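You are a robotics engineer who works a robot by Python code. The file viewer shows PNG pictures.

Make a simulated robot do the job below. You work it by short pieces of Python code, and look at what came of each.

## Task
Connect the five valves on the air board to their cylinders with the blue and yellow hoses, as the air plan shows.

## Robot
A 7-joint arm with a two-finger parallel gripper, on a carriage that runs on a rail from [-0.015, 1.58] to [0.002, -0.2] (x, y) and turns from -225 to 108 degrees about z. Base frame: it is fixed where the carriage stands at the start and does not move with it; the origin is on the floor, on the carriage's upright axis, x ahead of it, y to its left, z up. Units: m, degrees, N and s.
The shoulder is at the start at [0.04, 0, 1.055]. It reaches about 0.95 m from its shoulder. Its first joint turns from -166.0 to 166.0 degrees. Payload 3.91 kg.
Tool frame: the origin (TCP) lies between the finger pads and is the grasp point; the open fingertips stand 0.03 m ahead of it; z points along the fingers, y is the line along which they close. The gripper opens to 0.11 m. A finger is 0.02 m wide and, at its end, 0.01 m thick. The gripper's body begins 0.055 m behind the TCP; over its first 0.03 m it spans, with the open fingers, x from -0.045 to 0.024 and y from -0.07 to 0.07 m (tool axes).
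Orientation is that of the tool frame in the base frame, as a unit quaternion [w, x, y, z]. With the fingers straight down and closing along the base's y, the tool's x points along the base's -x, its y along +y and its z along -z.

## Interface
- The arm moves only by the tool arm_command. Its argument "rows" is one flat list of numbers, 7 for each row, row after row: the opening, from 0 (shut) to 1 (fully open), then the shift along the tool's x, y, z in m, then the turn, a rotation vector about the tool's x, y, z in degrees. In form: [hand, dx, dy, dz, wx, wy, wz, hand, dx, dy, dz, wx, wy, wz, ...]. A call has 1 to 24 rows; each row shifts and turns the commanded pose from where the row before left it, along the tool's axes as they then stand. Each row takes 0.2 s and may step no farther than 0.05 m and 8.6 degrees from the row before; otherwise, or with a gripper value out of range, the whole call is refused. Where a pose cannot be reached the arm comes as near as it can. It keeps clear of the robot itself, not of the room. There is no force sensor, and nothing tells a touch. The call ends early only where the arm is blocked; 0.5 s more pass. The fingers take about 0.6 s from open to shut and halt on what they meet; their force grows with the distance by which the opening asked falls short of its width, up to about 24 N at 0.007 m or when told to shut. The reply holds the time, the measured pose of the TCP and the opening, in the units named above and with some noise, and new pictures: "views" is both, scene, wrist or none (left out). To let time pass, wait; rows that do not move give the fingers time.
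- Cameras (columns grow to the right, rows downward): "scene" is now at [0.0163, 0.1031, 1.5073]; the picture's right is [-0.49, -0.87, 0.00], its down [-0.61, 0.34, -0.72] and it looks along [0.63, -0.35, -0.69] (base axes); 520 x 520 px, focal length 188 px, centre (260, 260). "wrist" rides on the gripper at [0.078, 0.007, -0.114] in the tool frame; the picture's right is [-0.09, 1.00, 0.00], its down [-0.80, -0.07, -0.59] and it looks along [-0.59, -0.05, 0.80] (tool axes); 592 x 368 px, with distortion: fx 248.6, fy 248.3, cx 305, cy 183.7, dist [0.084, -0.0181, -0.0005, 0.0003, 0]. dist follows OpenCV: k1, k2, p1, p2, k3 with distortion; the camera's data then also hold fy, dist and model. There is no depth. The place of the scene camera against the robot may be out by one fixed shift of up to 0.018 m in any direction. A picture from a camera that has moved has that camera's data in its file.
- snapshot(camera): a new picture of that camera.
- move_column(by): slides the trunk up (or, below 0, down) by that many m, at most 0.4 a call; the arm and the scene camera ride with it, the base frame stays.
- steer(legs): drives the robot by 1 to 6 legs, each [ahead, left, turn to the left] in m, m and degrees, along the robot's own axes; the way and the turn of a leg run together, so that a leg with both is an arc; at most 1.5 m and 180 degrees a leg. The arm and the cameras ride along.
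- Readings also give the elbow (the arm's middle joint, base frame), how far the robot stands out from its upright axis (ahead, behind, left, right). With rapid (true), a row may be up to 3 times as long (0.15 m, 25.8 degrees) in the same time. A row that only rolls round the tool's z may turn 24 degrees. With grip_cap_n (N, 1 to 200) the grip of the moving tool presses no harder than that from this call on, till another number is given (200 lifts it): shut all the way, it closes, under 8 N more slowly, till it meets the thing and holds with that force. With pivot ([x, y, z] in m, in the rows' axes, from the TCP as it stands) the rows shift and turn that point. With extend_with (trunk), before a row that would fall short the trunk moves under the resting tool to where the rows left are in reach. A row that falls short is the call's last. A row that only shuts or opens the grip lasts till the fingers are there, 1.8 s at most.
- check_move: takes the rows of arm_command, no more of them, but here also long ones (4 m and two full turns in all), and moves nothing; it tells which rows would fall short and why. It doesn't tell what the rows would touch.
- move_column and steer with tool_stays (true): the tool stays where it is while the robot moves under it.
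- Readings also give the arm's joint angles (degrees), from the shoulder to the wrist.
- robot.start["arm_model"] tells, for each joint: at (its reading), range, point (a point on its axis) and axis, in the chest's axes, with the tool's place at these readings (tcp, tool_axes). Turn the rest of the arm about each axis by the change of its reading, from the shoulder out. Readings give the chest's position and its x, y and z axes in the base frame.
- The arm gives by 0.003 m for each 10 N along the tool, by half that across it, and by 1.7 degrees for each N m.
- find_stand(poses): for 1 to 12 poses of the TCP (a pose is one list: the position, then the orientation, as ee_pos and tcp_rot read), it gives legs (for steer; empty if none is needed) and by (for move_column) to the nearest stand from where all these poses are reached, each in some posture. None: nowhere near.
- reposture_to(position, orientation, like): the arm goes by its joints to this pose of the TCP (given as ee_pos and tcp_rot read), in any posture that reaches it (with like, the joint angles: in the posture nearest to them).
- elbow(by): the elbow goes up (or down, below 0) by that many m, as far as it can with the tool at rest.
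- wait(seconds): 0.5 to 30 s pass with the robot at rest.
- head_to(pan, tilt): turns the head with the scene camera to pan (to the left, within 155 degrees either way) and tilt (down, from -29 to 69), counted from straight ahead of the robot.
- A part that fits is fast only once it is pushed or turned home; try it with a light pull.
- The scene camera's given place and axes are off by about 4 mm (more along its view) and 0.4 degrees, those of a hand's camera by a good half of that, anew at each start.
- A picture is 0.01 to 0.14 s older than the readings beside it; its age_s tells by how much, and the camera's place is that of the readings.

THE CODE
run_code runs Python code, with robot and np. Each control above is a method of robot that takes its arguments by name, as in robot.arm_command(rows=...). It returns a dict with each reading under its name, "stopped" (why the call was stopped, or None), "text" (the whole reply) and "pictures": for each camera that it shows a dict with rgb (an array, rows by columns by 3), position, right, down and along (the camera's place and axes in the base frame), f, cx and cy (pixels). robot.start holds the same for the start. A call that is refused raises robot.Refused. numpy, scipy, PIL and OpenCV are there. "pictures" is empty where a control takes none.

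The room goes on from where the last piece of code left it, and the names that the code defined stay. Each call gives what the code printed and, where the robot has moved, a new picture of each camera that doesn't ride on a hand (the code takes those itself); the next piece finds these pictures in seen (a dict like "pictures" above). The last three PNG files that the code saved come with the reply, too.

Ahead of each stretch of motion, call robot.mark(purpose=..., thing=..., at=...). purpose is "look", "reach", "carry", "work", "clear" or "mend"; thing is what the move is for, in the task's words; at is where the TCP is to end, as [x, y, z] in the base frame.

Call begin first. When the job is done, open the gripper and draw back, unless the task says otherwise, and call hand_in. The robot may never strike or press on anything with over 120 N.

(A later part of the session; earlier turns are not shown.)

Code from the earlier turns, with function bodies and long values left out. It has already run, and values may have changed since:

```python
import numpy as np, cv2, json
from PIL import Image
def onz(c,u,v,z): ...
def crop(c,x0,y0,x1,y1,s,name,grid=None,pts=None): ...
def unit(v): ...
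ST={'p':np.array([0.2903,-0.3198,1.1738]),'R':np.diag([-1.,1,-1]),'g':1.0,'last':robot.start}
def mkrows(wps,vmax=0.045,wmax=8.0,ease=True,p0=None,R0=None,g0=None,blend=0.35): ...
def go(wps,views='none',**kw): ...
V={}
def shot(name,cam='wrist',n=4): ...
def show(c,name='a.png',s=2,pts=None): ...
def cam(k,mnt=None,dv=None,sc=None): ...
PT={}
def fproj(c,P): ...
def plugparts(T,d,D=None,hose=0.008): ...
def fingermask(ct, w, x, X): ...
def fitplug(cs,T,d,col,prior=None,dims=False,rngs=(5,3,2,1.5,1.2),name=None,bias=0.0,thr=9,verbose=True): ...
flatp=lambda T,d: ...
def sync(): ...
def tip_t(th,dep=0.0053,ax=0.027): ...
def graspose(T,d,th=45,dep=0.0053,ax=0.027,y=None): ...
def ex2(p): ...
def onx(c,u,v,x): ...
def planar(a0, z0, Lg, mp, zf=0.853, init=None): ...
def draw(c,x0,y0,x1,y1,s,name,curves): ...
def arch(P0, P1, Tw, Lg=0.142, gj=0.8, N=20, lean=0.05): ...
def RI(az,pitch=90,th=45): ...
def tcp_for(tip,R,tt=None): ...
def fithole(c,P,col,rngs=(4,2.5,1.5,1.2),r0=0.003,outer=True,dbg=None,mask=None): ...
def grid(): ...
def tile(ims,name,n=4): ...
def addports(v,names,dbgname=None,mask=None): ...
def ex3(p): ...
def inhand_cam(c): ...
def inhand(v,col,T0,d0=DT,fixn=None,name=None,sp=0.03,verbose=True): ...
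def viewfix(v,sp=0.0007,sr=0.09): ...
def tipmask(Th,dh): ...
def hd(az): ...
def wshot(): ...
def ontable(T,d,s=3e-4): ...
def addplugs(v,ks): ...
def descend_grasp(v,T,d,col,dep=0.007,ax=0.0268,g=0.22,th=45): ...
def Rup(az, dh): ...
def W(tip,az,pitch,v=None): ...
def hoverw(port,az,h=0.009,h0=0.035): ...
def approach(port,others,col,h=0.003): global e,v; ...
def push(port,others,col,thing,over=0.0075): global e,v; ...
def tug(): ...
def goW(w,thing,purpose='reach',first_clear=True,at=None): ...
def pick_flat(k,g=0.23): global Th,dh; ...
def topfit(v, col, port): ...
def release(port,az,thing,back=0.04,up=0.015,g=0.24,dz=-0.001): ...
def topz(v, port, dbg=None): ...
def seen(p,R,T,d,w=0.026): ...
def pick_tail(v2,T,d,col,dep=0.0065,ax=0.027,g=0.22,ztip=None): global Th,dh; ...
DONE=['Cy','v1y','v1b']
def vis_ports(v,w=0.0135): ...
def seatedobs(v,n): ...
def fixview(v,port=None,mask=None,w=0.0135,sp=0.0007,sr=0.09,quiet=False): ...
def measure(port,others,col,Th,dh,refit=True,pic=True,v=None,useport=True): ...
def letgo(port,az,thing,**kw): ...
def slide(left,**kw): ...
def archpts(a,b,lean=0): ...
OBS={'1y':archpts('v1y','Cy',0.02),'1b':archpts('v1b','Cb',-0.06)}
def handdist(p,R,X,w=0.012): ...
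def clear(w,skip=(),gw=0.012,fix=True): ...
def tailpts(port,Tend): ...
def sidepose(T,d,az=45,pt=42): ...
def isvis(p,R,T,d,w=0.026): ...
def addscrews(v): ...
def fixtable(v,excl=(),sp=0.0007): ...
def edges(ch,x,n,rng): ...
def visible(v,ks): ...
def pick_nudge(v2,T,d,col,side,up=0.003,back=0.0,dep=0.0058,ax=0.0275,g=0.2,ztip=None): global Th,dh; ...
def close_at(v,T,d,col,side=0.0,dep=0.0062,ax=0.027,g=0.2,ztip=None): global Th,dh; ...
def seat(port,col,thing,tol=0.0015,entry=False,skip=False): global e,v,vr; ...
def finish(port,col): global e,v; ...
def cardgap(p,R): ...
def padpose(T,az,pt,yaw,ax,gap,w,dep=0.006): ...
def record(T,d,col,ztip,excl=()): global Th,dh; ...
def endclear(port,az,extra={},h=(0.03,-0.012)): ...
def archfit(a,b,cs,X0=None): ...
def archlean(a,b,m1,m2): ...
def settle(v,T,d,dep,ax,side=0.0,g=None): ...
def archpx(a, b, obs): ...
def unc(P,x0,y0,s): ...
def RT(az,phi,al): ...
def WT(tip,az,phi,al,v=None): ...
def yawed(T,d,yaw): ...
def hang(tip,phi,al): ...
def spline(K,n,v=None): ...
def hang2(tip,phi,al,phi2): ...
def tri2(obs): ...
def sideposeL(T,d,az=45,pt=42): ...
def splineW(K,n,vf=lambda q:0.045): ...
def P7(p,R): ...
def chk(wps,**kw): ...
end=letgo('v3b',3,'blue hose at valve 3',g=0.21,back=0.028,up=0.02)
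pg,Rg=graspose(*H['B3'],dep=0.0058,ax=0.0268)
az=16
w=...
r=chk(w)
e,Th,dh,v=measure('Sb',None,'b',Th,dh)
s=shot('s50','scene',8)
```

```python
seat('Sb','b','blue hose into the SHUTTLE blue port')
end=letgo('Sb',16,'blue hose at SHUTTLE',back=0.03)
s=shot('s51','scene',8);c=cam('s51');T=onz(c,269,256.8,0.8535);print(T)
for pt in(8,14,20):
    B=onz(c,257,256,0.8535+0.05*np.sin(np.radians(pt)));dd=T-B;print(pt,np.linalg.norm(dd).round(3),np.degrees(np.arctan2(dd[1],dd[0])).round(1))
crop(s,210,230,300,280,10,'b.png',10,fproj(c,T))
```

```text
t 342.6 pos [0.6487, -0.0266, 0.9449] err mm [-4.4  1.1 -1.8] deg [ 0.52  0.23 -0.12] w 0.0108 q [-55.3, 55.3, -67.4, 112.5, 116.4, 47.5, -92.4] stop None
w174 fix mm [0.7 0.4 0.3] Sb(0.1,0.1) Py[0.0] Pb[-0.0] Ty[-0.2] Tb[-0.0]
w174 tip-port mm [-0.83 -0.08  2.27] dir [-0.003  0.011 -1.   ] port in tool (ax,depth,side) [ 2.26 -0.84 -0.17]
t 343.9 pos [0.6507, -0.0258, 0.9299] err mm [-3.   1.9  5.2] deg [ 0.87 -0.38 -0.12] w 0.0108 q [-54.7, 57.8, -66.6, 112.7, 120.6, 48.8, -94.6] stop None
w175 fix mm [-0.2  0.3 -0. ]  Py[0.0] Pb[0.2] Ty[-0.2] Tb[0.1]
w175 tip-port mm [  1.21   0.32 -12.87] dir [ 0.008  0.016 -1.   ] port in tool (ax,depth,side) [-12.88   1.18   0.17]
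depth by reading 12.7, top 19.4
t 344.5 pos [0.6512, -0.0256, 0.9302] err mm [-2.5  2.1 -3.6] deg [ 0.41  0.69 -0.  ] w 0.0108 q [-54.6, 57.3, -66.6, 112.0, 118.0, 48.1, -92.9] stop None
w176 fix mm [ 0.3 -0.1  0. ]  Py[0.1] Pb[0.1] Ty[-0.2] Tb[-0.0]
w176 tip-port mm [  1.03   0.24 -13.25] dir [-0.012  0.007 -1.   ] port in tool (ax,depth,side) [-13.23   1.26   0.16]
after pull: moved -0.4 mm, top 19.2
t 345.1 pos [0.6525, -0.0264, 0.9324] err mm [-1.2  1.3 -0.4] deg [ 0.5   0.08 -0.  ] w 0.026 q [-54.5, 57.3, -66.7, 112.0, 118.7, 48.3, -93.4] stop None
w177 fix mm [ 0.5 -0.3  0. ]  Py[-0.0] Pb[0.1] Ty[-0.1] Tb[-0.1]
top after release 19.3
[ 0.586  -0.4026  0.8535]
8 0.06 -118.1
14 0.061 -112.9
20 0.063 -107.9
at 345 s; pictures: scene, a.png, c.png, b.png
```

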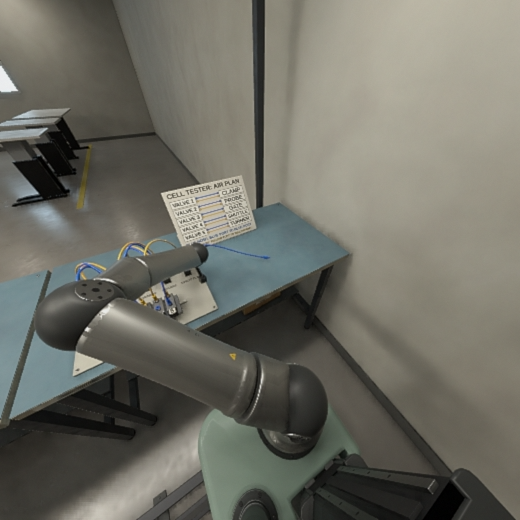

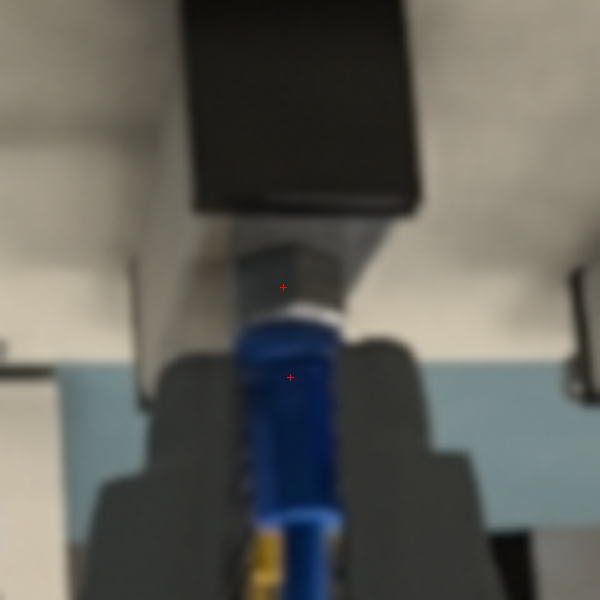

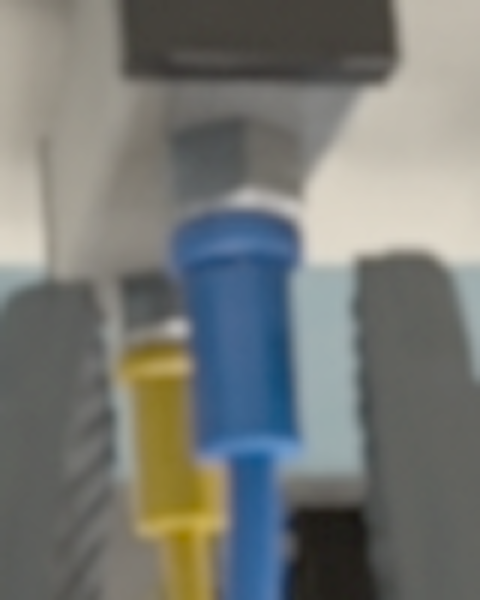

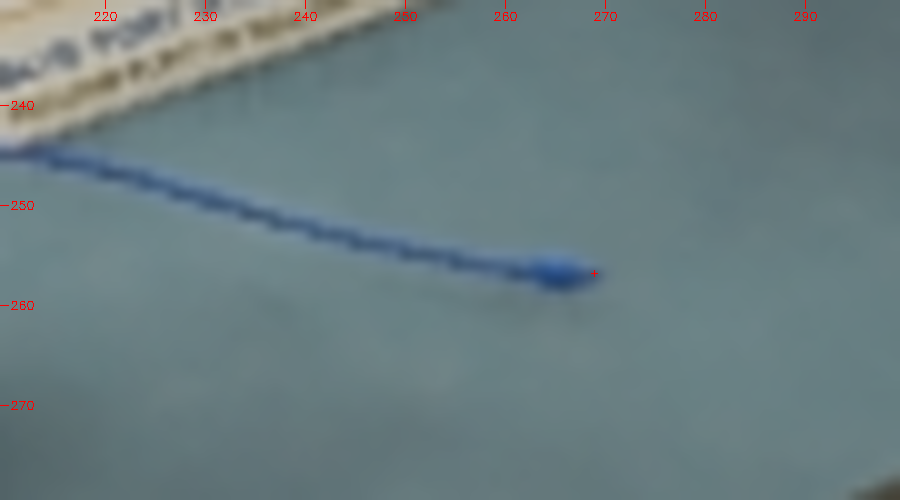

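```python
T=T+[-0.004,0,0];d=unit(hd(-114)-[0,0,0.24]);OBS['tail']=tailpts('Sb',T+[0.02,0,0])
ps,Rs_=sidepose(T,d);ps=ps+[0,0.0,0.008]
w=[(end,None,0.24,0.03),([0.585,-0.125,0.985],RI(22,74),0.24),(ps,Rs_,0.24)]
clear(w,gw=0.026,skip=('Sb',));pg,Rg=graspose(T,d);r=chk(w+[(pg+[0,0,0.035],Rg,0.22),(pg,Rg,0.22)]);assert 'every row' in r['text']
go(w[:1],ease=False);goW(w[1:],'blue hose, free end',at=pg)
v1=wshot();show(V[v1],'a.png',pts=fproj(cam(v1),np.array([T,T-d*0.033])))
```

```text
{'5y': '39mm body @1/29 (end 301)', 'tail': '3mm tip @0/29 (end 80)'}
16 every row is in reach
t 346.0 pos [0.6237, -0.0326, 0.9475] err mm [-1.1  3.3 -1.3] deg [0.46 0.07 0.1 ] w 0.026 q [-57.6, 53.8, -69.2, 117.7, 118.0, 49.0, -96.0] stop None
t 348.0 pos [0.5362, -0.3276, 0.9692] err mm [-2.1  2.2 -4.3] deg [0.25 0.4  0.09] w 0.026 q [-23.9, 59.9, -77.4, 94.5, 56.9, 77.0, -94.2] stop None
at 348 s; pictures: scene, a.png
```

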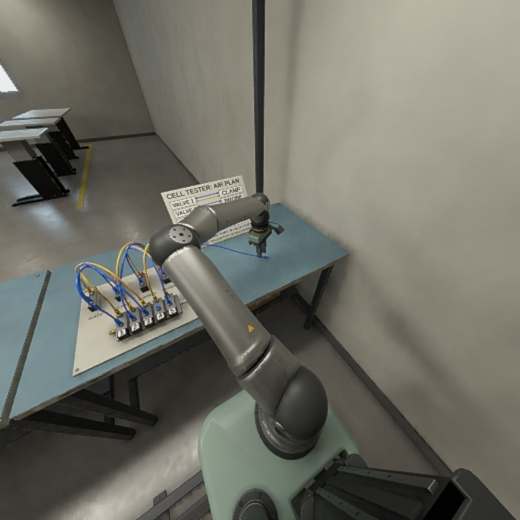

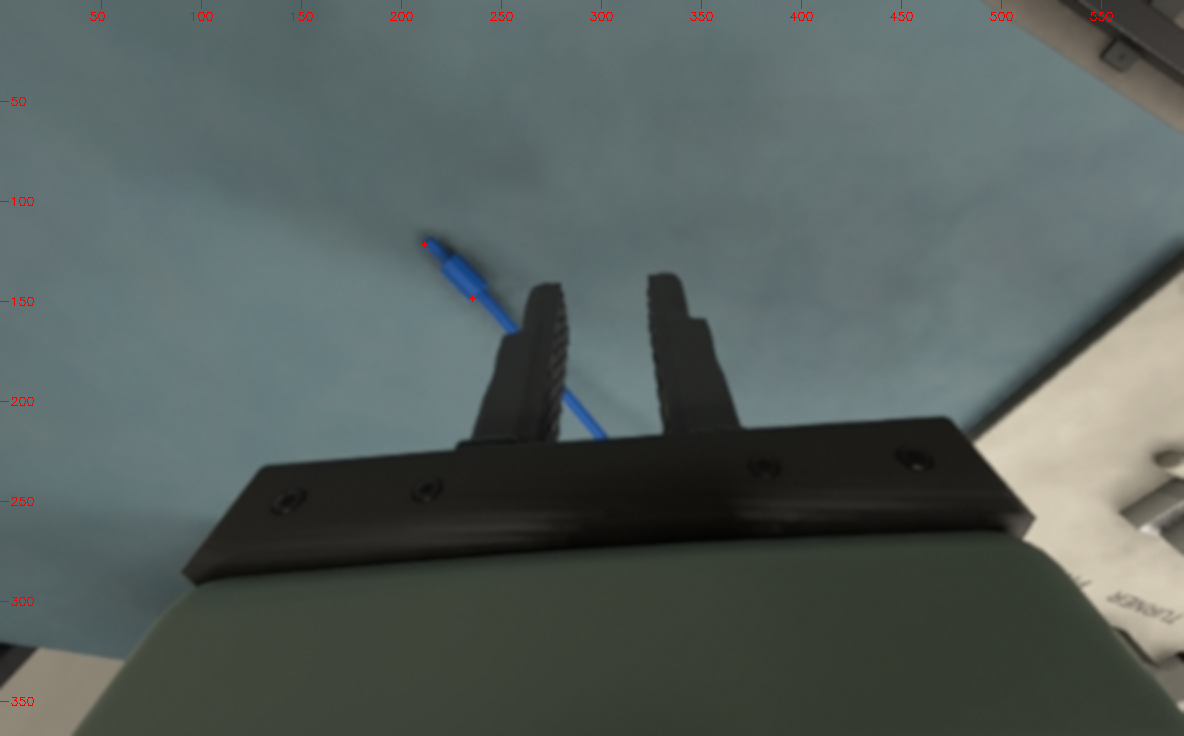

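```python
T=onz(cam(v1),212.5,119,0.8535);print(T)
T,d=fitplug([cam(v1)],T,d,'b',lambda T,d:ontable(T,d)+[(d[2]+.24)/.03],rngs=(3,2,1.5,1.2),name='c.png')
pg,Rg=graspose(T,d);r=go([(pg+[0,0,0.035],Rg,0.22)])
v2=wshot();show(V[v2],'a.png')
T,d=fitplug([cam(v1),cam(v2)],T,d,'b',ontable,rngs=(4,3,2,1.5,1.2),name='b.png')
```

```text
[ 0.5788 -0.4025  0.8535]
T [ 0.5797 -0.4012  0.8532] d [-0.3292 -0.9088 -0.2564] az -109.9 pitch 14.9 n [67] rms 0.17 
t 349.9 pos [0.5899, -0.3677, 0.917] err mm [-1.3  1.6 -3.6] deg [0.36 0.46 0.21] w 0.0245 q [-24.0, 73.6, -75.5, 82.6, 44.0, 63.4, -115.8] stop None
T [ 0.58   -0.4     0.8535] d [-0.3222 -0.9064 -0.2734] az -109.6 pitch 15.9 n [69, 83] rms 0.29
at 350 s; pictures: scene, c.png, a.png, b.png
```

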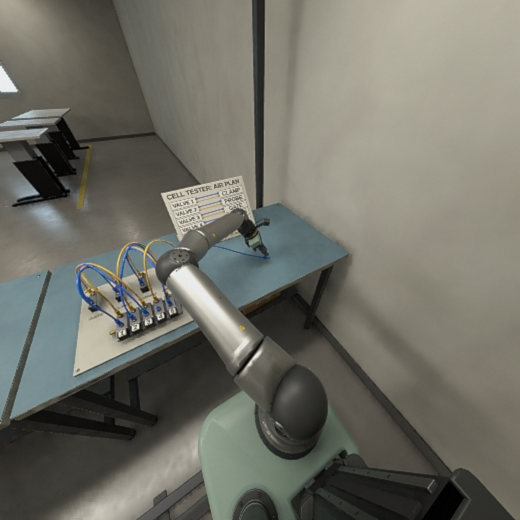

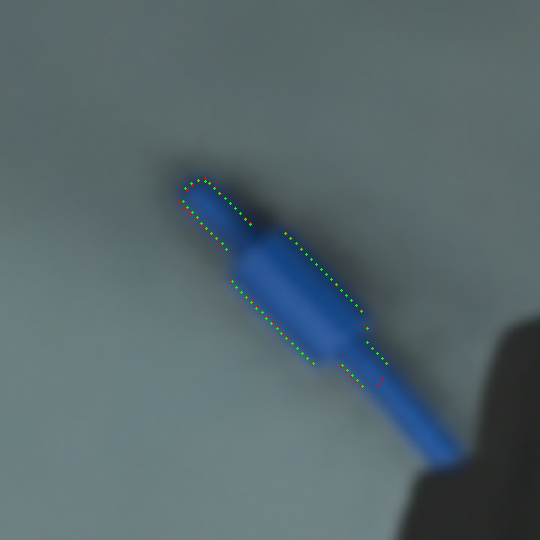

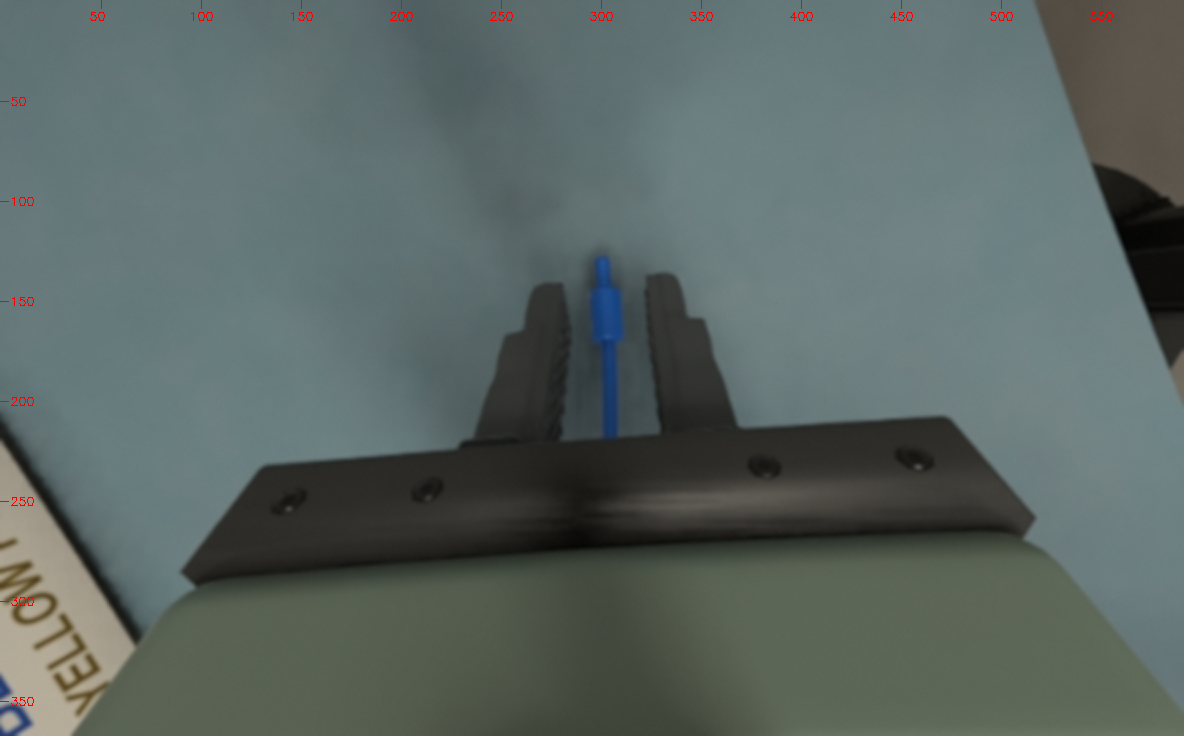

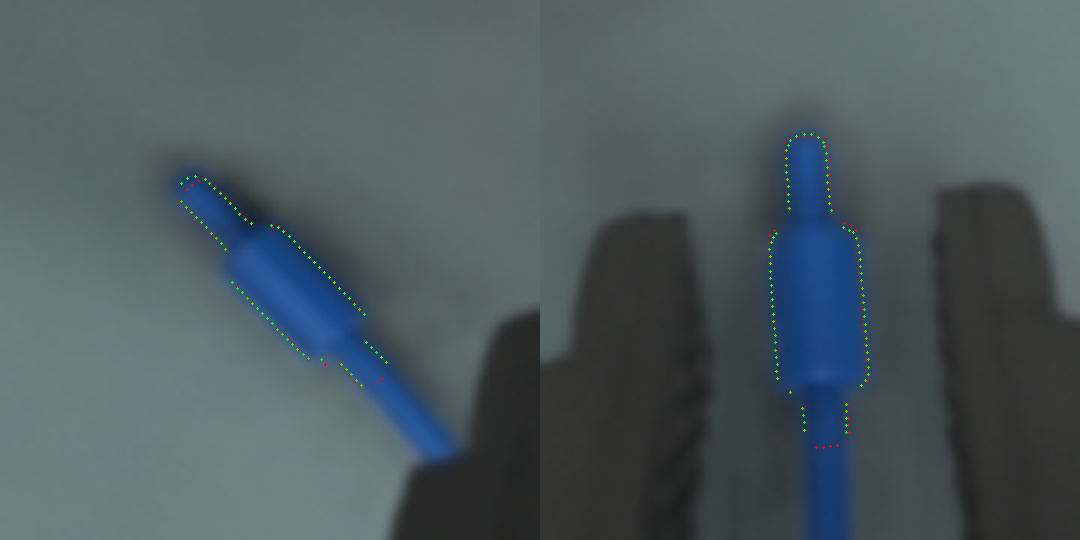

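```python
pick_tail(v2,T,d,'b',dep=0.006,ax=0.0272,g=0.22,ztip=0.8535)
del OBS['tail'];print(ST['last']['elbow'])
for az in(-10,-5,0,5,10): endclear('v4b',az)
az=-1
K=[[0.582,-0.385,0.90,69,24],[0.575,-0.22,1.01,55,40],[0.54,-0.06,1.095,30,53],[0.49,0.06,1.09,8,65],[0.468,0.112,1.025,az,82],[0.486,0.116,0.955,az,90]]
w=[W(K[0][:3],*K[0][3:],0.03)]+splineW(K,15,lambda q:0.045 if q[2]>1.0 or q[1]<0 else 0.03)+hoverw('v4b',az,h=0.007,h0=0.022)
clear(w+hoverw('v4b',az,-0.012,0)[1:],skip=('v4b',));chk(w+hoverw('v4b',az,-0.02,0)[1:]);print(len(mkrows(w)[0]))
A=np.concatenate(list(OBS.values()));print([round(float(np.linalg.norm(A-q[:3],axis=1).min()),3) for q in spline(K,15)])
```

```text
t 350.7 pos [0.5893, -0.3684, 0.8856] err mm [-2.8  0.8 -3.1] deg [ 0.16  0.31 -0.22] w 0.0245 q [-23.7, 75.4, -73.8, 83.2, 46.1, 61.3, -115.9] stop None
grasp err mm [-2.  -0.2 -0.3]
t 351.3 pos [0.5893, -0.3684, 0.8856] err mm [-2.8  0.8 -3.1] deg [ 0.25  0.23 -0.11] w 0.0111 q [-23.7, 75.4, -73.8, 83.2, 46.1, 61.3, -115.9] stop None
T [ 0.5781 -0.4003  0.8535] d [-0.3265 -0.9053 -0.2719] az -109.8 pitch 15.8 n [99] rms 0.39 
in hand: axial 41.6 depth -21.6 side -0.1 tilt 0.2 yaw 0.0 []
[0.3949, -0.0032, 1.1376]
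v4b -10 {'5b': '17 finger', '2b': '30 body', '4y': '30 tip', '3b': '11 finger', 'ports': '15 tip'}
v4b -5 {'5b': '15 finger', '4y': '30 tip', '3b': '11 finger', 'ports': '16 tip'}
v4b 0 {'5b': '14 finger', '4y': '30 tip', '3b': '13 finger', 'ports': '16 tip'}
v4b 5 {'5b': '12 finger', '4y': '30 tip', '3b': '15 finger', 'ports': '16 tip'}
v4b 10 {'5b': '11 finger', '4y': '30 tip', '3b': '17 finger', 'ports': '15 tip'}
{'5b': '14mm finger @42/43 (end 14)', '5y': '38mm tip @42/43 (end 38)', '2b': '40mm body @42/43 (end 40)', '4y': '31mm tip @40/43 (end 31)', '3y': '37mm tip @42/43 (end 37)', '3b': '13mm finger @42/43 (end 13)', 'ports': '16mm tip @42/43 (end 16)'}
22 every row is in reach
21
[0.339, 0.293, 0.253, 0.219, 0.173, 0.13, 0.088, 0.063, 0.062, 0.067, 0.071, 0.07, 0.062, 0.053, 0.044]
at 351 s; pictures: scene, b.png, a.png
```

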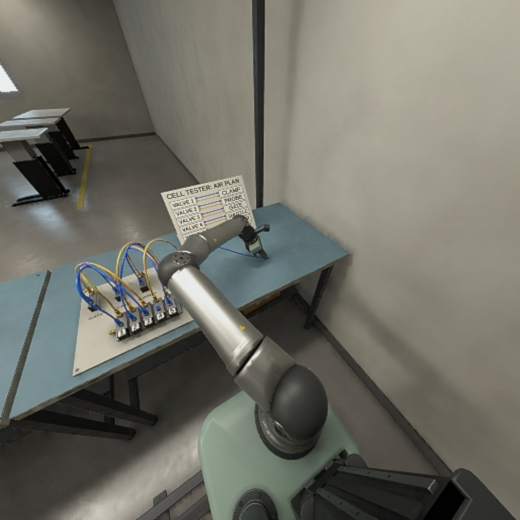

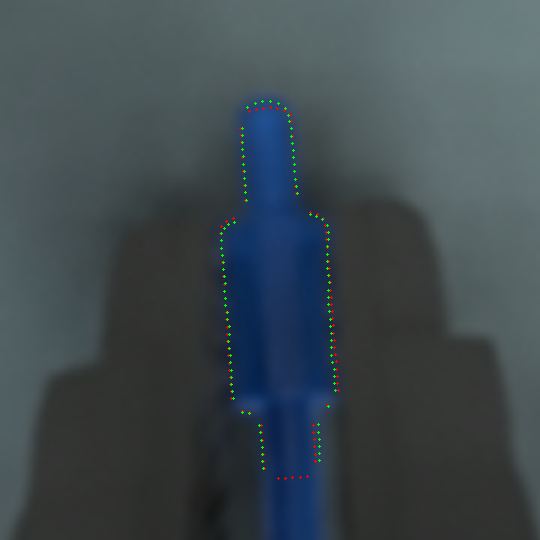

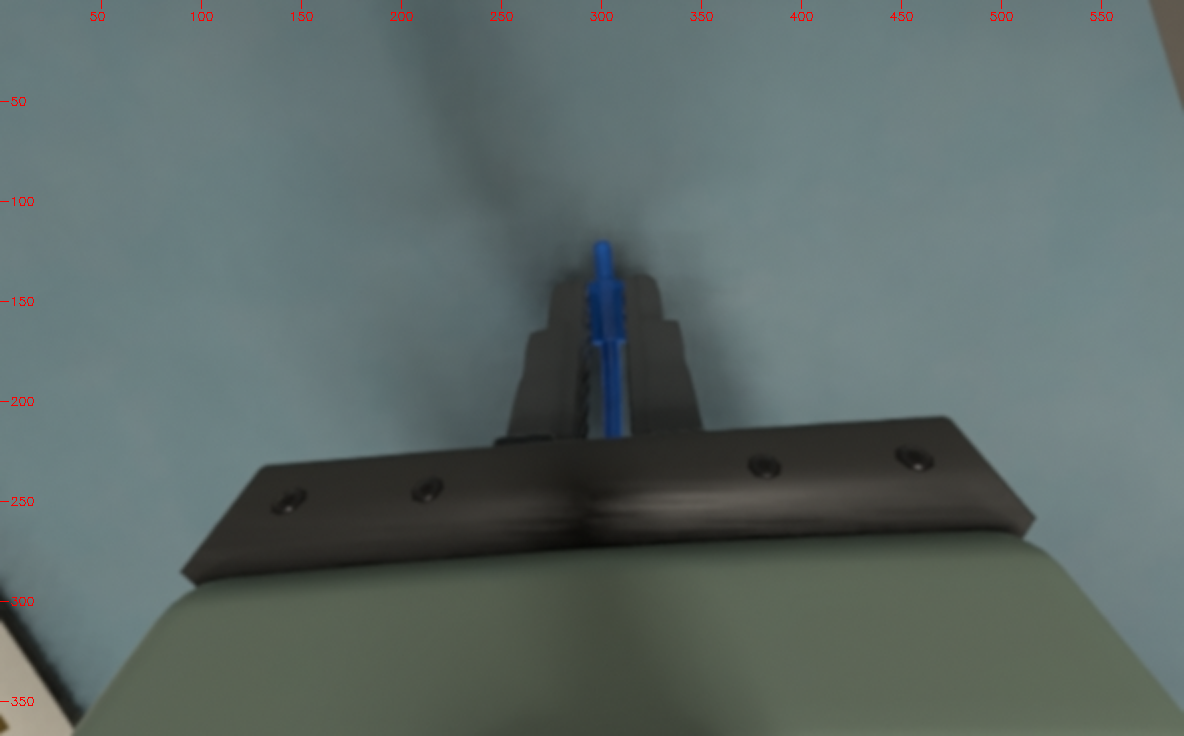

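```python
goW(w,'blue hose to valve 4 blue port','carry')
e,Th,dh,v=measure('v4b',None,'b',Th,dh);show(V[v],'b.png')
s=shot('s52','scene',8);crop(s,60,215,220,360,7,'c.png',10);print(ST['last']['elbow'])
```

```text
t 356.7 pos [0.4837, 0.1165, 0.9613] err mm [-1.2  1.1  1.3] deg [ 0.53  0.17 -0.16] w 0.011 q [-89.7, 35.0, -60.6, 129.8, -3.9, -4.3, 49.1] stop None
w181 fix mm [-0.3 -0.2  0.5] v4b(-0.0,0.1) v1y[0.4] v1b[-0.0] v3b[-0.3]
w181 tip axial 41.79 depth -21.60 side 0.23 mm; tilt 0.2 yaw -0.4
w181 tip-port mm [-2.67  0.66  8.53] dir [-0.003  0.002 -1.   ] port in tool (ax,depth,side) [ 8.53 -2.68 -0.68]
[0.077, 0.1109, 1.3557]
at 357 s; pictures: scene, a.png, b.png, c.png
```

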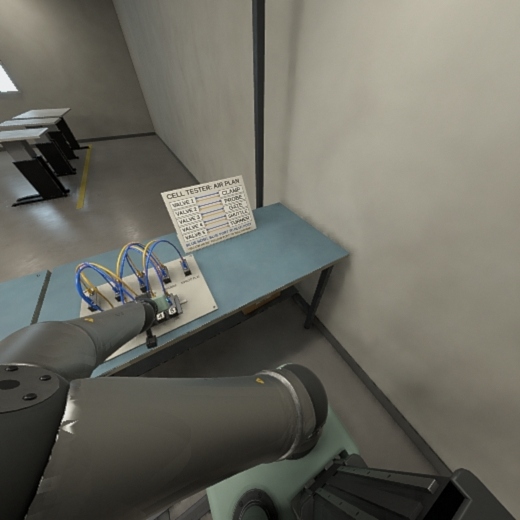

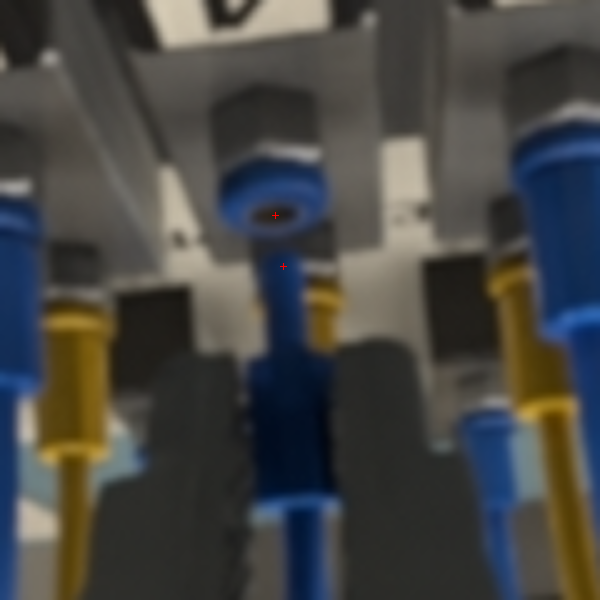

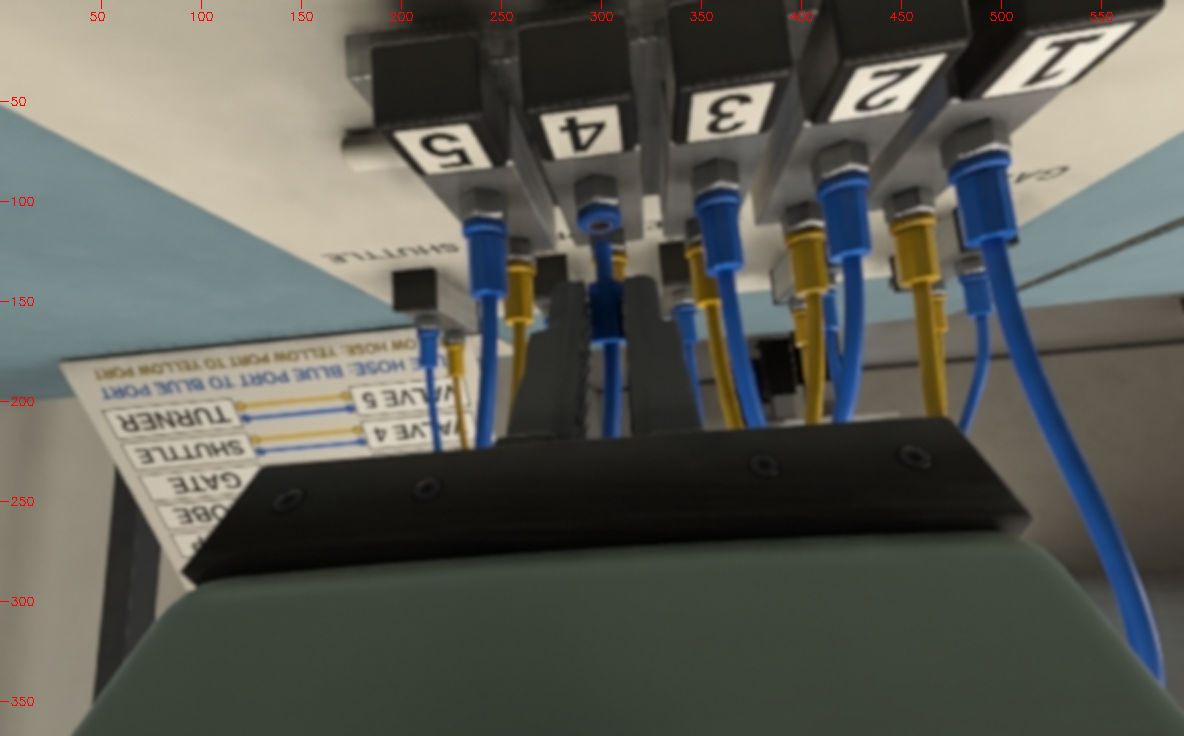

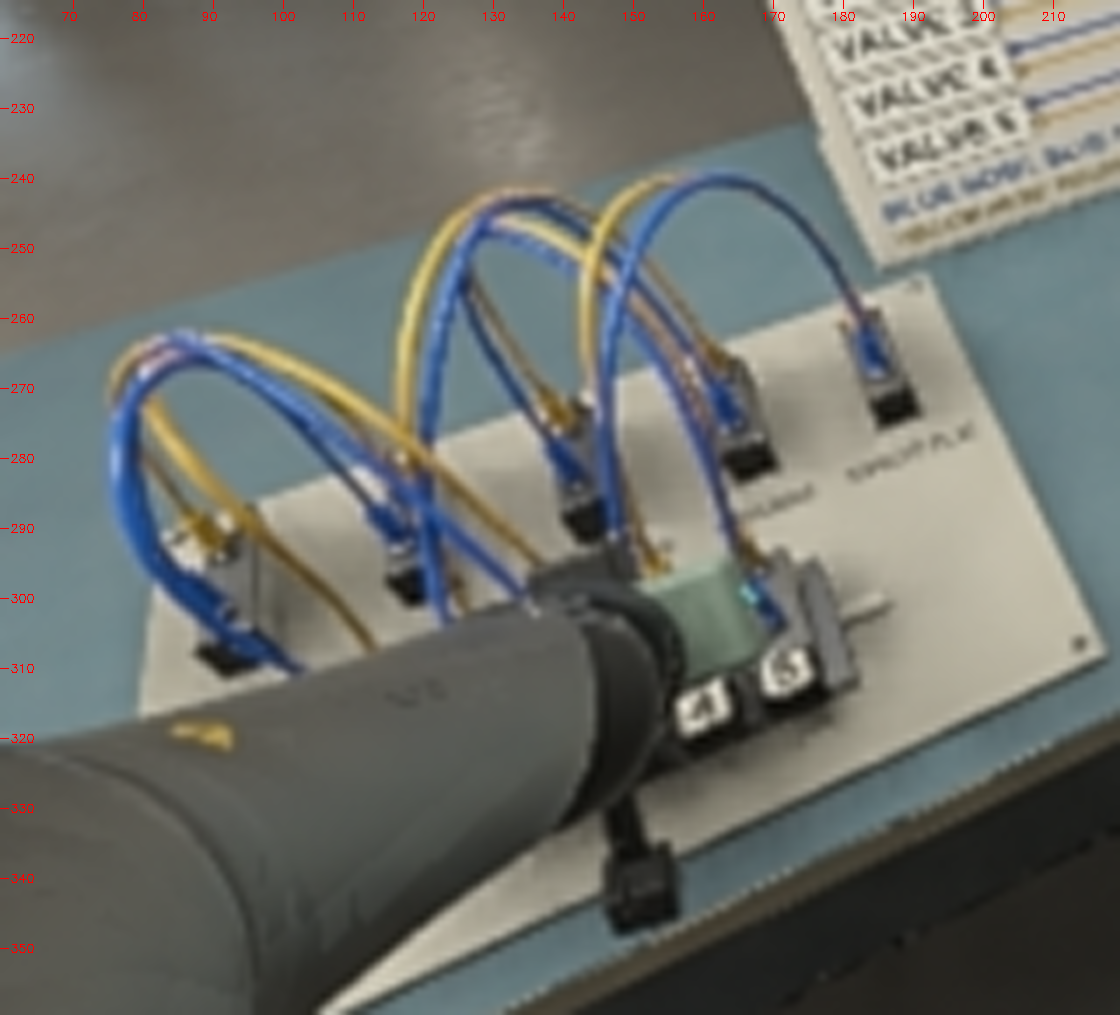

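```python
seat('v4b','b','blue hose into valve 4 blue port')
end=letgo('v4b',-1,'blue hose at valve 4',g=0.22,back=0.045,up=0.022)
print(DONE,len(DONE))
```

```text
t 357.5 pos [0.4856, 0.1156, 0.9551] err mm [-2.   0.9  0.6] deg [ 0.49  0.38 -0.06] w 0.011 q [-88.3, 35.8, -59.3, 129.5, -3.7, -5.1, 49.3] stop None
w182 fix mm [-0.2  0.1  0.7] v4b(-0.1,0.2) v1y[0.4] v1b[-0.1]
w182 tip-port mm [0.23 0.57 2.23] dir [-0.005  0.    -1.   ] port in tool (ax,depth,side) [ 2.23  0.22 -0.59]
t 358.9 pos [0.4843, 0.1149, 0.9399] err mm [-3.1  0.6  7.4] deg [ 0.57 -0.85 -0.27] w 0.011 q [-87.7, 38.6, -58.1, 130.2, -2.2, -8.1, 50.1] stop None
w183 fix mm [0.  0.2 0. ]  v1y[0.4] v1b[-0.2]
w183 tip-port mm [ -0.67   0.11 -12.3 ] dir [ 0.014  0.003 -1.   ] port in tool (ax,depth,side) [-12.29  -0.9    0.03]
depth by reading 13.0, top 20.2
t 359.7 pos [0.484, 0.1163, 0.9417] err mm [-3.4  2.   0.1] deg [ 0.38  0.38 -0.1 ] w 0.011 q [-87.0, 37.4, -57.6, 129.9, -2.9, -6.9, 49.6] stop None
w184 fix mm [ 0.3 -0.2  0. ]  v1y[0.3] v1b[-0.3]
w184 tip-port mm [ -0.71   0.15 -11.98] dir [-0.007 -0.001 -1.   ] port in tool (ax,depth,side) [-11.99  -0.69  -0.06]
after pull: moved 0.3 mm, top 20.7
t 360.5 pos [0.4858, 0.1139, 0.9408] err mm [-1.6 -0.4  0.2] deg [ 0.19 -0.08  0.07] w 0.0243 q [-87.2, 37.9, -57.8, 129.7, -2.8, -7.0, 49.6] stop None
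w185 fix mm [-0.3  1.  -0. ]  v1y[0.3] v1b[-0.1]
top after release 20.0
['Cy', 'v1y', 'v1b', 'Cb', 'Ty', 'Tb', 'v5b', 'v5y', 'Py', 'v2y', 'Pb', 'v2b', 'Sy', 'v4y', 'Gy', 'v3y', 'Gb', 'v3b', 'Sb', 'v4b'] 20
at 361 s; pictures: scene, b.png, a.png, c.png
```

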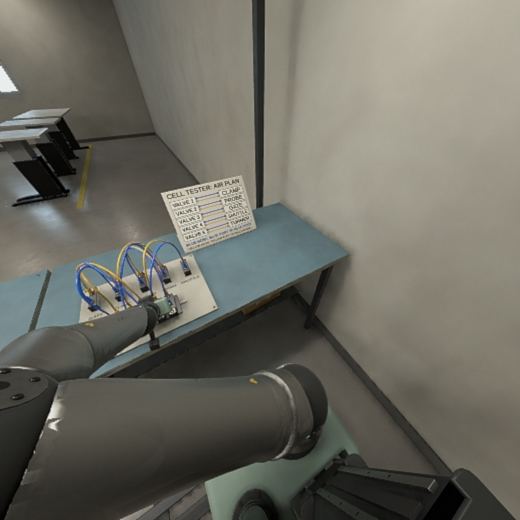

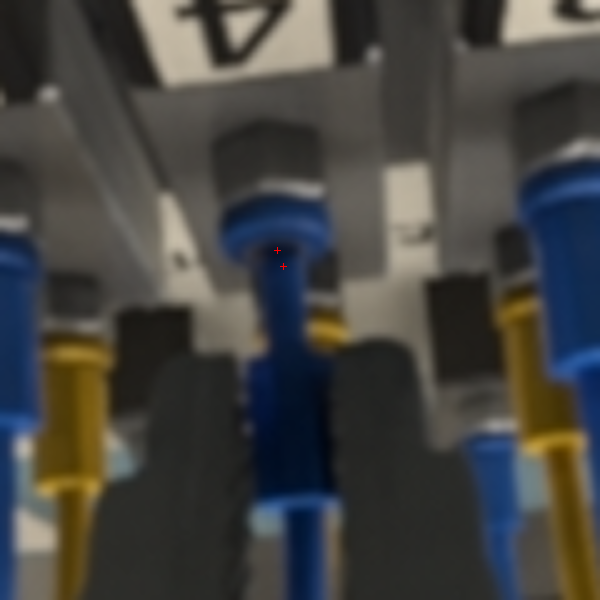

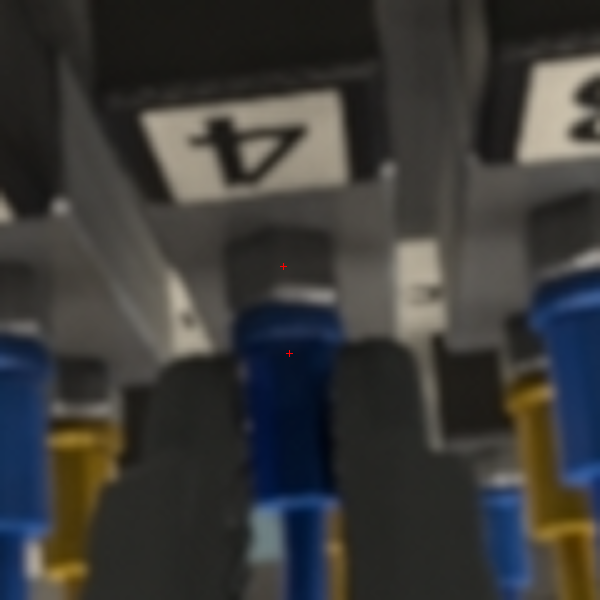

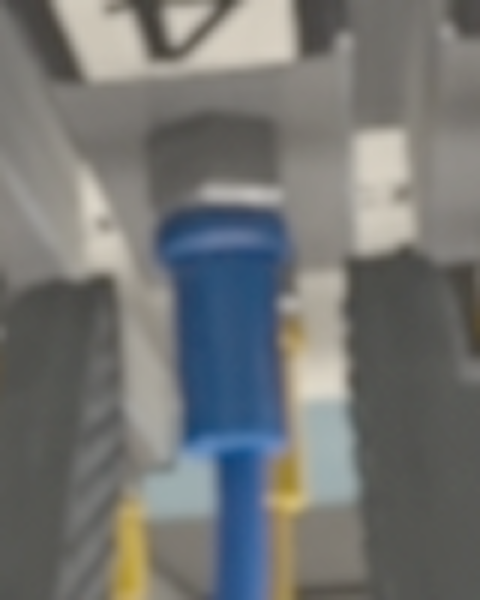

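```python
def patch(vn,port,H_=0.052,n=230):
    c=cam(vn);P=PT[port];t=unit((c['position']-P)*[1,1,0]);s=np.cross([0,0,1.],t)
    zz=np.linspace(0.034,0.034-H_,n);ss=np.linspace(-H_*0.3,H_*0.3,int(n*0.6))
    X=P+t*0.0058+zz[:,None,None]*np.array([0,0,1.])+ss[None,:,None]*s
    x=fproj(c,X.reshape(-1,3)).reshape(n,len(ss),2).astype(np.float32)
    im=cv2.remap(c['rgb'],x[...,0],x[...,1],cv2.INTER_CUBIC);im=np.clip((im/255.)**0.65*255,0,255).astype(np.uint8)
    for z in(0.0,0.02):
        y=int(round((0.034-z)/H_*(n-1)));im[y,:12]=[255,0,0];im[y,-12:]=[255,0,0]
    cv2.putText(im,'%s %s'%(port,vn),(2,12),0,.42,(255,255,255),1);return im
best={'v1b':'w181','v2b':'w181','v3b':'w181','v4b':'w185','v5b':'w181','v1y':'w181','v2y':'w181','v3y':'w151','v4y':'w165','v5y':'w181','Cb':'w156','Gb':'w161','Pb':'w173','Sb':'w177','Tb':'w173','Cy':'w156','Gy':'w161','Py':'w173','Sy':'w118','Ty':'w173'}
ims=[patch(vn,p) for p,vn in best.items()]
Image.fromarray(np.vstack([np.hstack(ims[:10]),np.hstack(ims[10:])])).save('a.png')
print({p:round(topz(vn,p),1) for p,vn in best.items()})
for vn in('w122','w123','w126','w127','w146','w147','w150','w181','w182'): print(vn,{p:round(topz(vn,p),1) for p in('v1y','v2y','v5y','v2b','v5b')})
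```

```text
{'v1b': np.float64(20.3), 'v2b': np.float64(20.3), 'v3b': np.float64(20.0), 'v4b': np.float64(20.0), 'v5b': np.float64(20.1), 'v1y': np.float64(20.0), 'v2y': np.float64(19.9), 'v3y': np.float64(20.4), 'v4y': np.float64(19.5), 'v5y': np.float64(19.4), 'Cb': np.float64(19.7), 'Gb': np.float64(20.8), 'Pb': np.float64(20.1), 'Sb': np.float64(19.3), 'Tb': np.float64(19.8), 'Cy': np.float64(19.6), 'Gy': np.float64(20.4), 'Py': np.float64(19.9), 'Sy': np.float64(20.3), 'Ty': np.float64(19.8)}
w122 {'v1y': np.float64(20.6), 'v2y': np.float64(20.3), 'v5y': np.float64(19.8), 'v2b': np.float64(20.7), 'v5b': np.float64(20.4)}
w123 {'v1y': np.float64(20.7), 'v2y': np.float64(20.4), 'v5y': np.float64(19.9), 'v2b': np.float64(20.7), 'v5b': np.float64(20.3)}
w126 {'v1y': np.float64(20.4), 'v2y': np.float64(20.1), 'v5y': np.float64(19.8), 'v2b': np.float64(20.5), 'v5b': np.float64(20.4)}
w127 {'v1y': np.float64(20.5), 'v2y': np.float64(20.2), 'v5y': np.float64(19.8), 'v2b': np.float64(20.5), 'v5b': np.float64(20.5)}
w146 {'v1y': np.float64(20.4), 'v2y': np.float64(20.2), 'v5y': np.float64(19.7), 'v2b': np.float64(20.7), 'v5b': np.float64(20.4)}
w147 {'v1y': np.float64(20.4), 'v2y': np.float64(20.2), 'v5y': np.float64(19.8), 'v2b': np.float64(20.7), 'v5b': np.float64(20.4)}
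w150 {'v1y': np.float64(20.4), 'v2y': np.float64(20.3), 'v5y': np.float64(19.7), 'v2b': np.float64(20.7), 'v5b': np.float64(20.5)}
w181 {'v1y': np.float64(20.0), 'v2y': np.float64(19.9), 'v5y': np.float64(19.4), 'v2b': np.float64(20.3), 'v5b': np.float64(20.1)}
w182 {'v1y': np.float64(20.2), 'v2y': np.float64(20.1), 'v5y': np.float64(19.6), 'v2b': np.float64(20.5), 'v5b': np.float64(20.3)}
at 361 s; pictures: a.png
```

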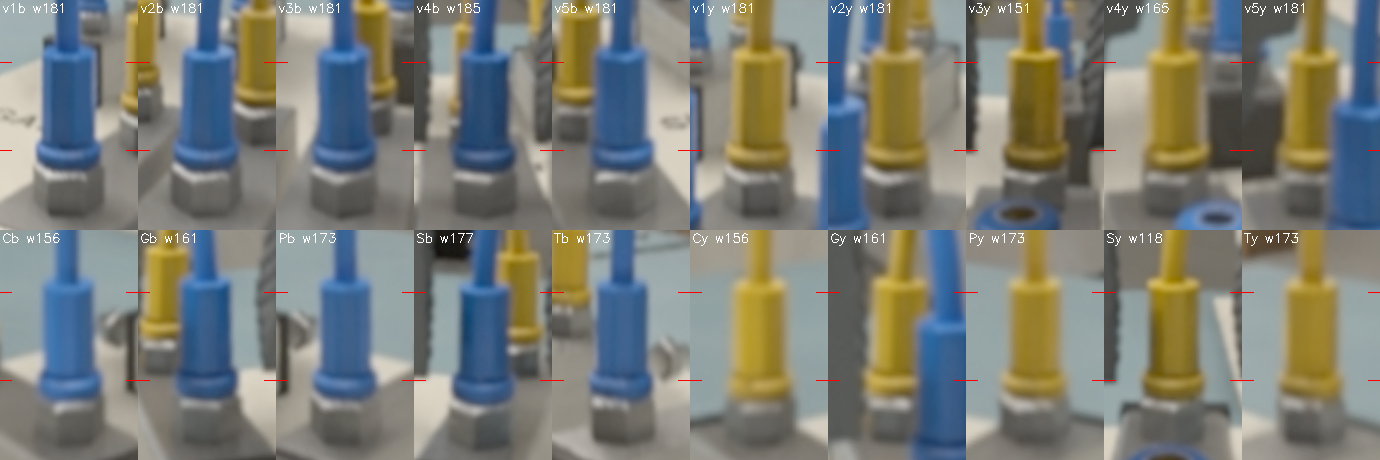

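```python
w=[(end,None,0.22,0.03),([0.365,0.085,1.02],RI(2,80),1.0,0.035)]
clear(w,gw=0.024,skip=('v4b',));r=chk(w);assert 'every row' in r['text']
robot.mark(purpose='clear',thing='blue hose at valve 4',at=[0.365,0.085,1.02])
go(w)
v=wshot();im=V[v]['rgb'][::-1,::-1].copy();crop(im,0,130,592,368,2.4,'a.png') if False else Image.fromarray(cv2.resize(im[130:],None,fx=2.4,fy=2.4,interpolation=cv2.INTER_CUBIC)).save('a.png')
s=shot('s53','scene',8);crop(s,50,170,280,380,5,'c.png')
```

```text
{'5b': '14mm tip @0/7 (end 118)', '5y': '44mm tip @0/7 (end 156)', '4y': '41mm tip @0/7 (end 155)', '3y': '44mm tip @0/7 (end 165)', '3b': '15mm tip @0/7 (end 128)', 'ports': '19mm tip @0/7 (end 141)'}
6 every row is in reach
t 363.4 pos [0.3633, 0.0859, 1.0234] err mm [-1.7  0.9  3.4] deg [ 0.18 -0.05  0.1 ] w 0.1095 q [-114.3, -7.3, -66.9, 141.5, -67.9, 32.6, 100.6] stop None
at 363 s; pictures: scene, a.png, c.png
```

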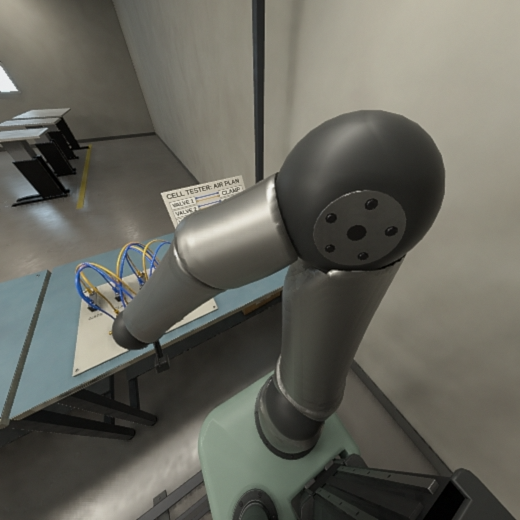

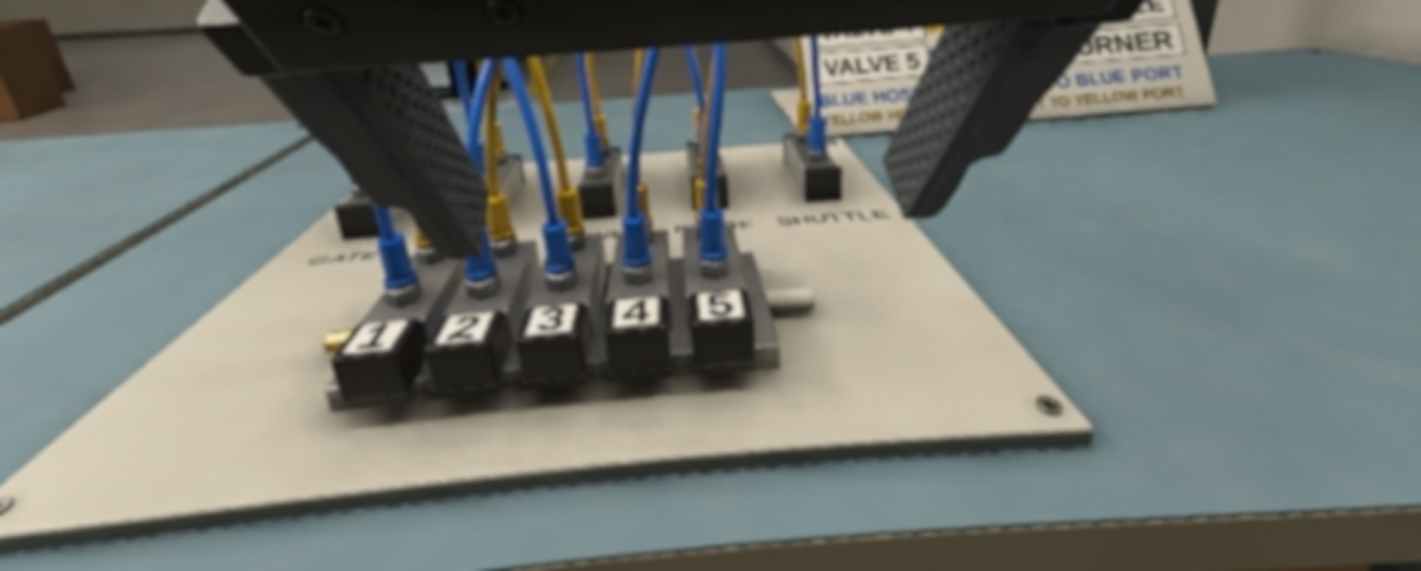

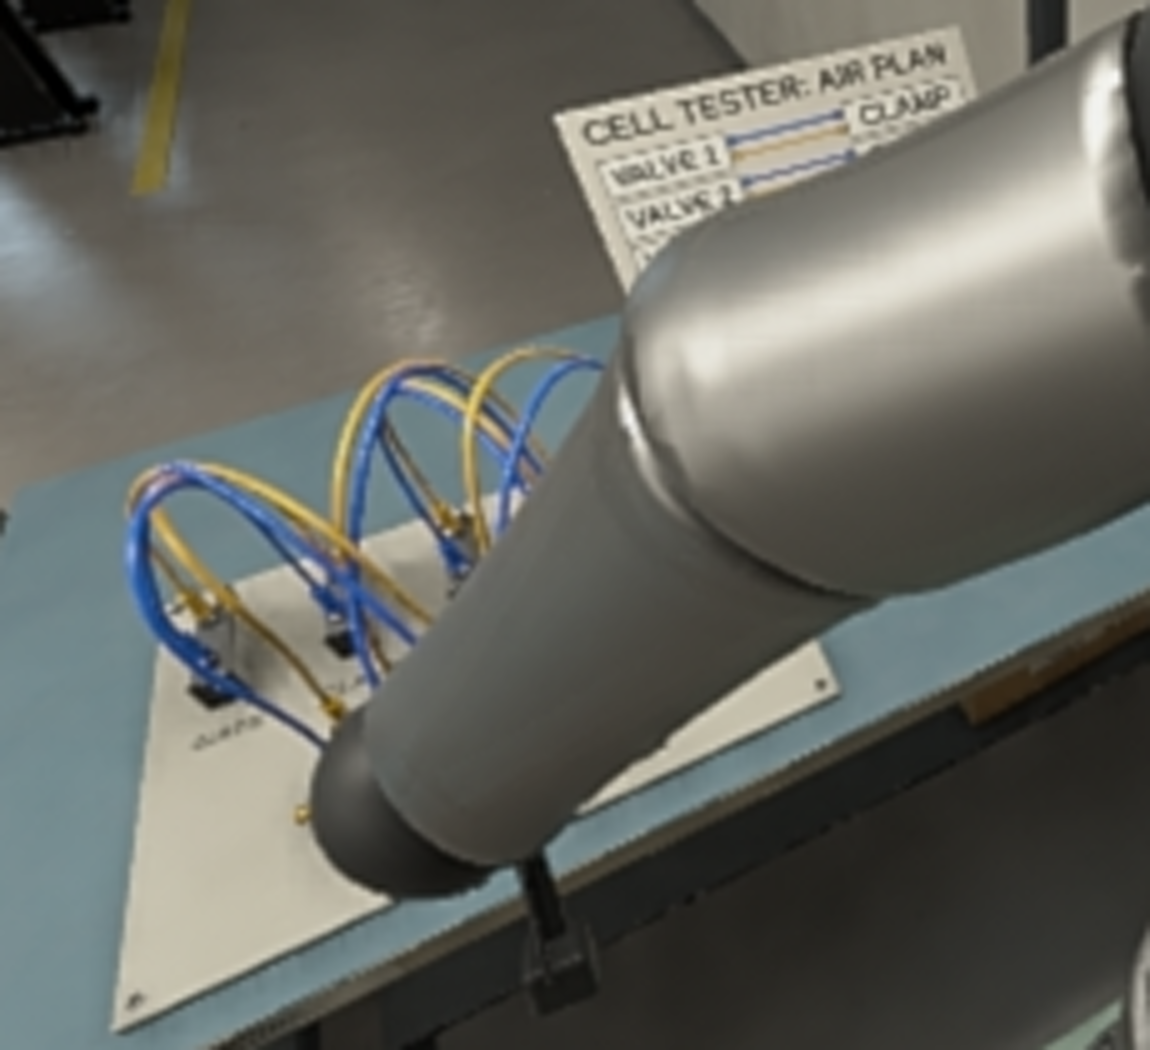

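```python
ports=['v1b','v3b','v4b','v5b','v2y','v3y','Sb','Sy','Tb']
print({p:round(topz(v,p),1) for p in ports})
Image.fromarray(np.hstack([patch(v,p) for p in ports])).save('a.png')
crop(np.hstack([V['s41']['rgb'][270:410,0:120],V['s47']['rgb'][270:410,0:120]]),0,0,240,140,5,'b.png')
crop(V['s52'],155,170,265,260,9,'c.png')
```

```text
{'v1b': np.float64(19.4), 'v3b': np.float64(19.2), 'v4b': np.float64(19.5), 'v5b': np.float64(19.0), 'v2y': np.float64(19.1), 'v3y': np.float64(19.3), 'Sb': np.float64(19.4), 'Sy': np.float64(18.5), 'Tb': np.float64(17.9)}
at 363 s; pictures: a.png, b.png, c.png
```

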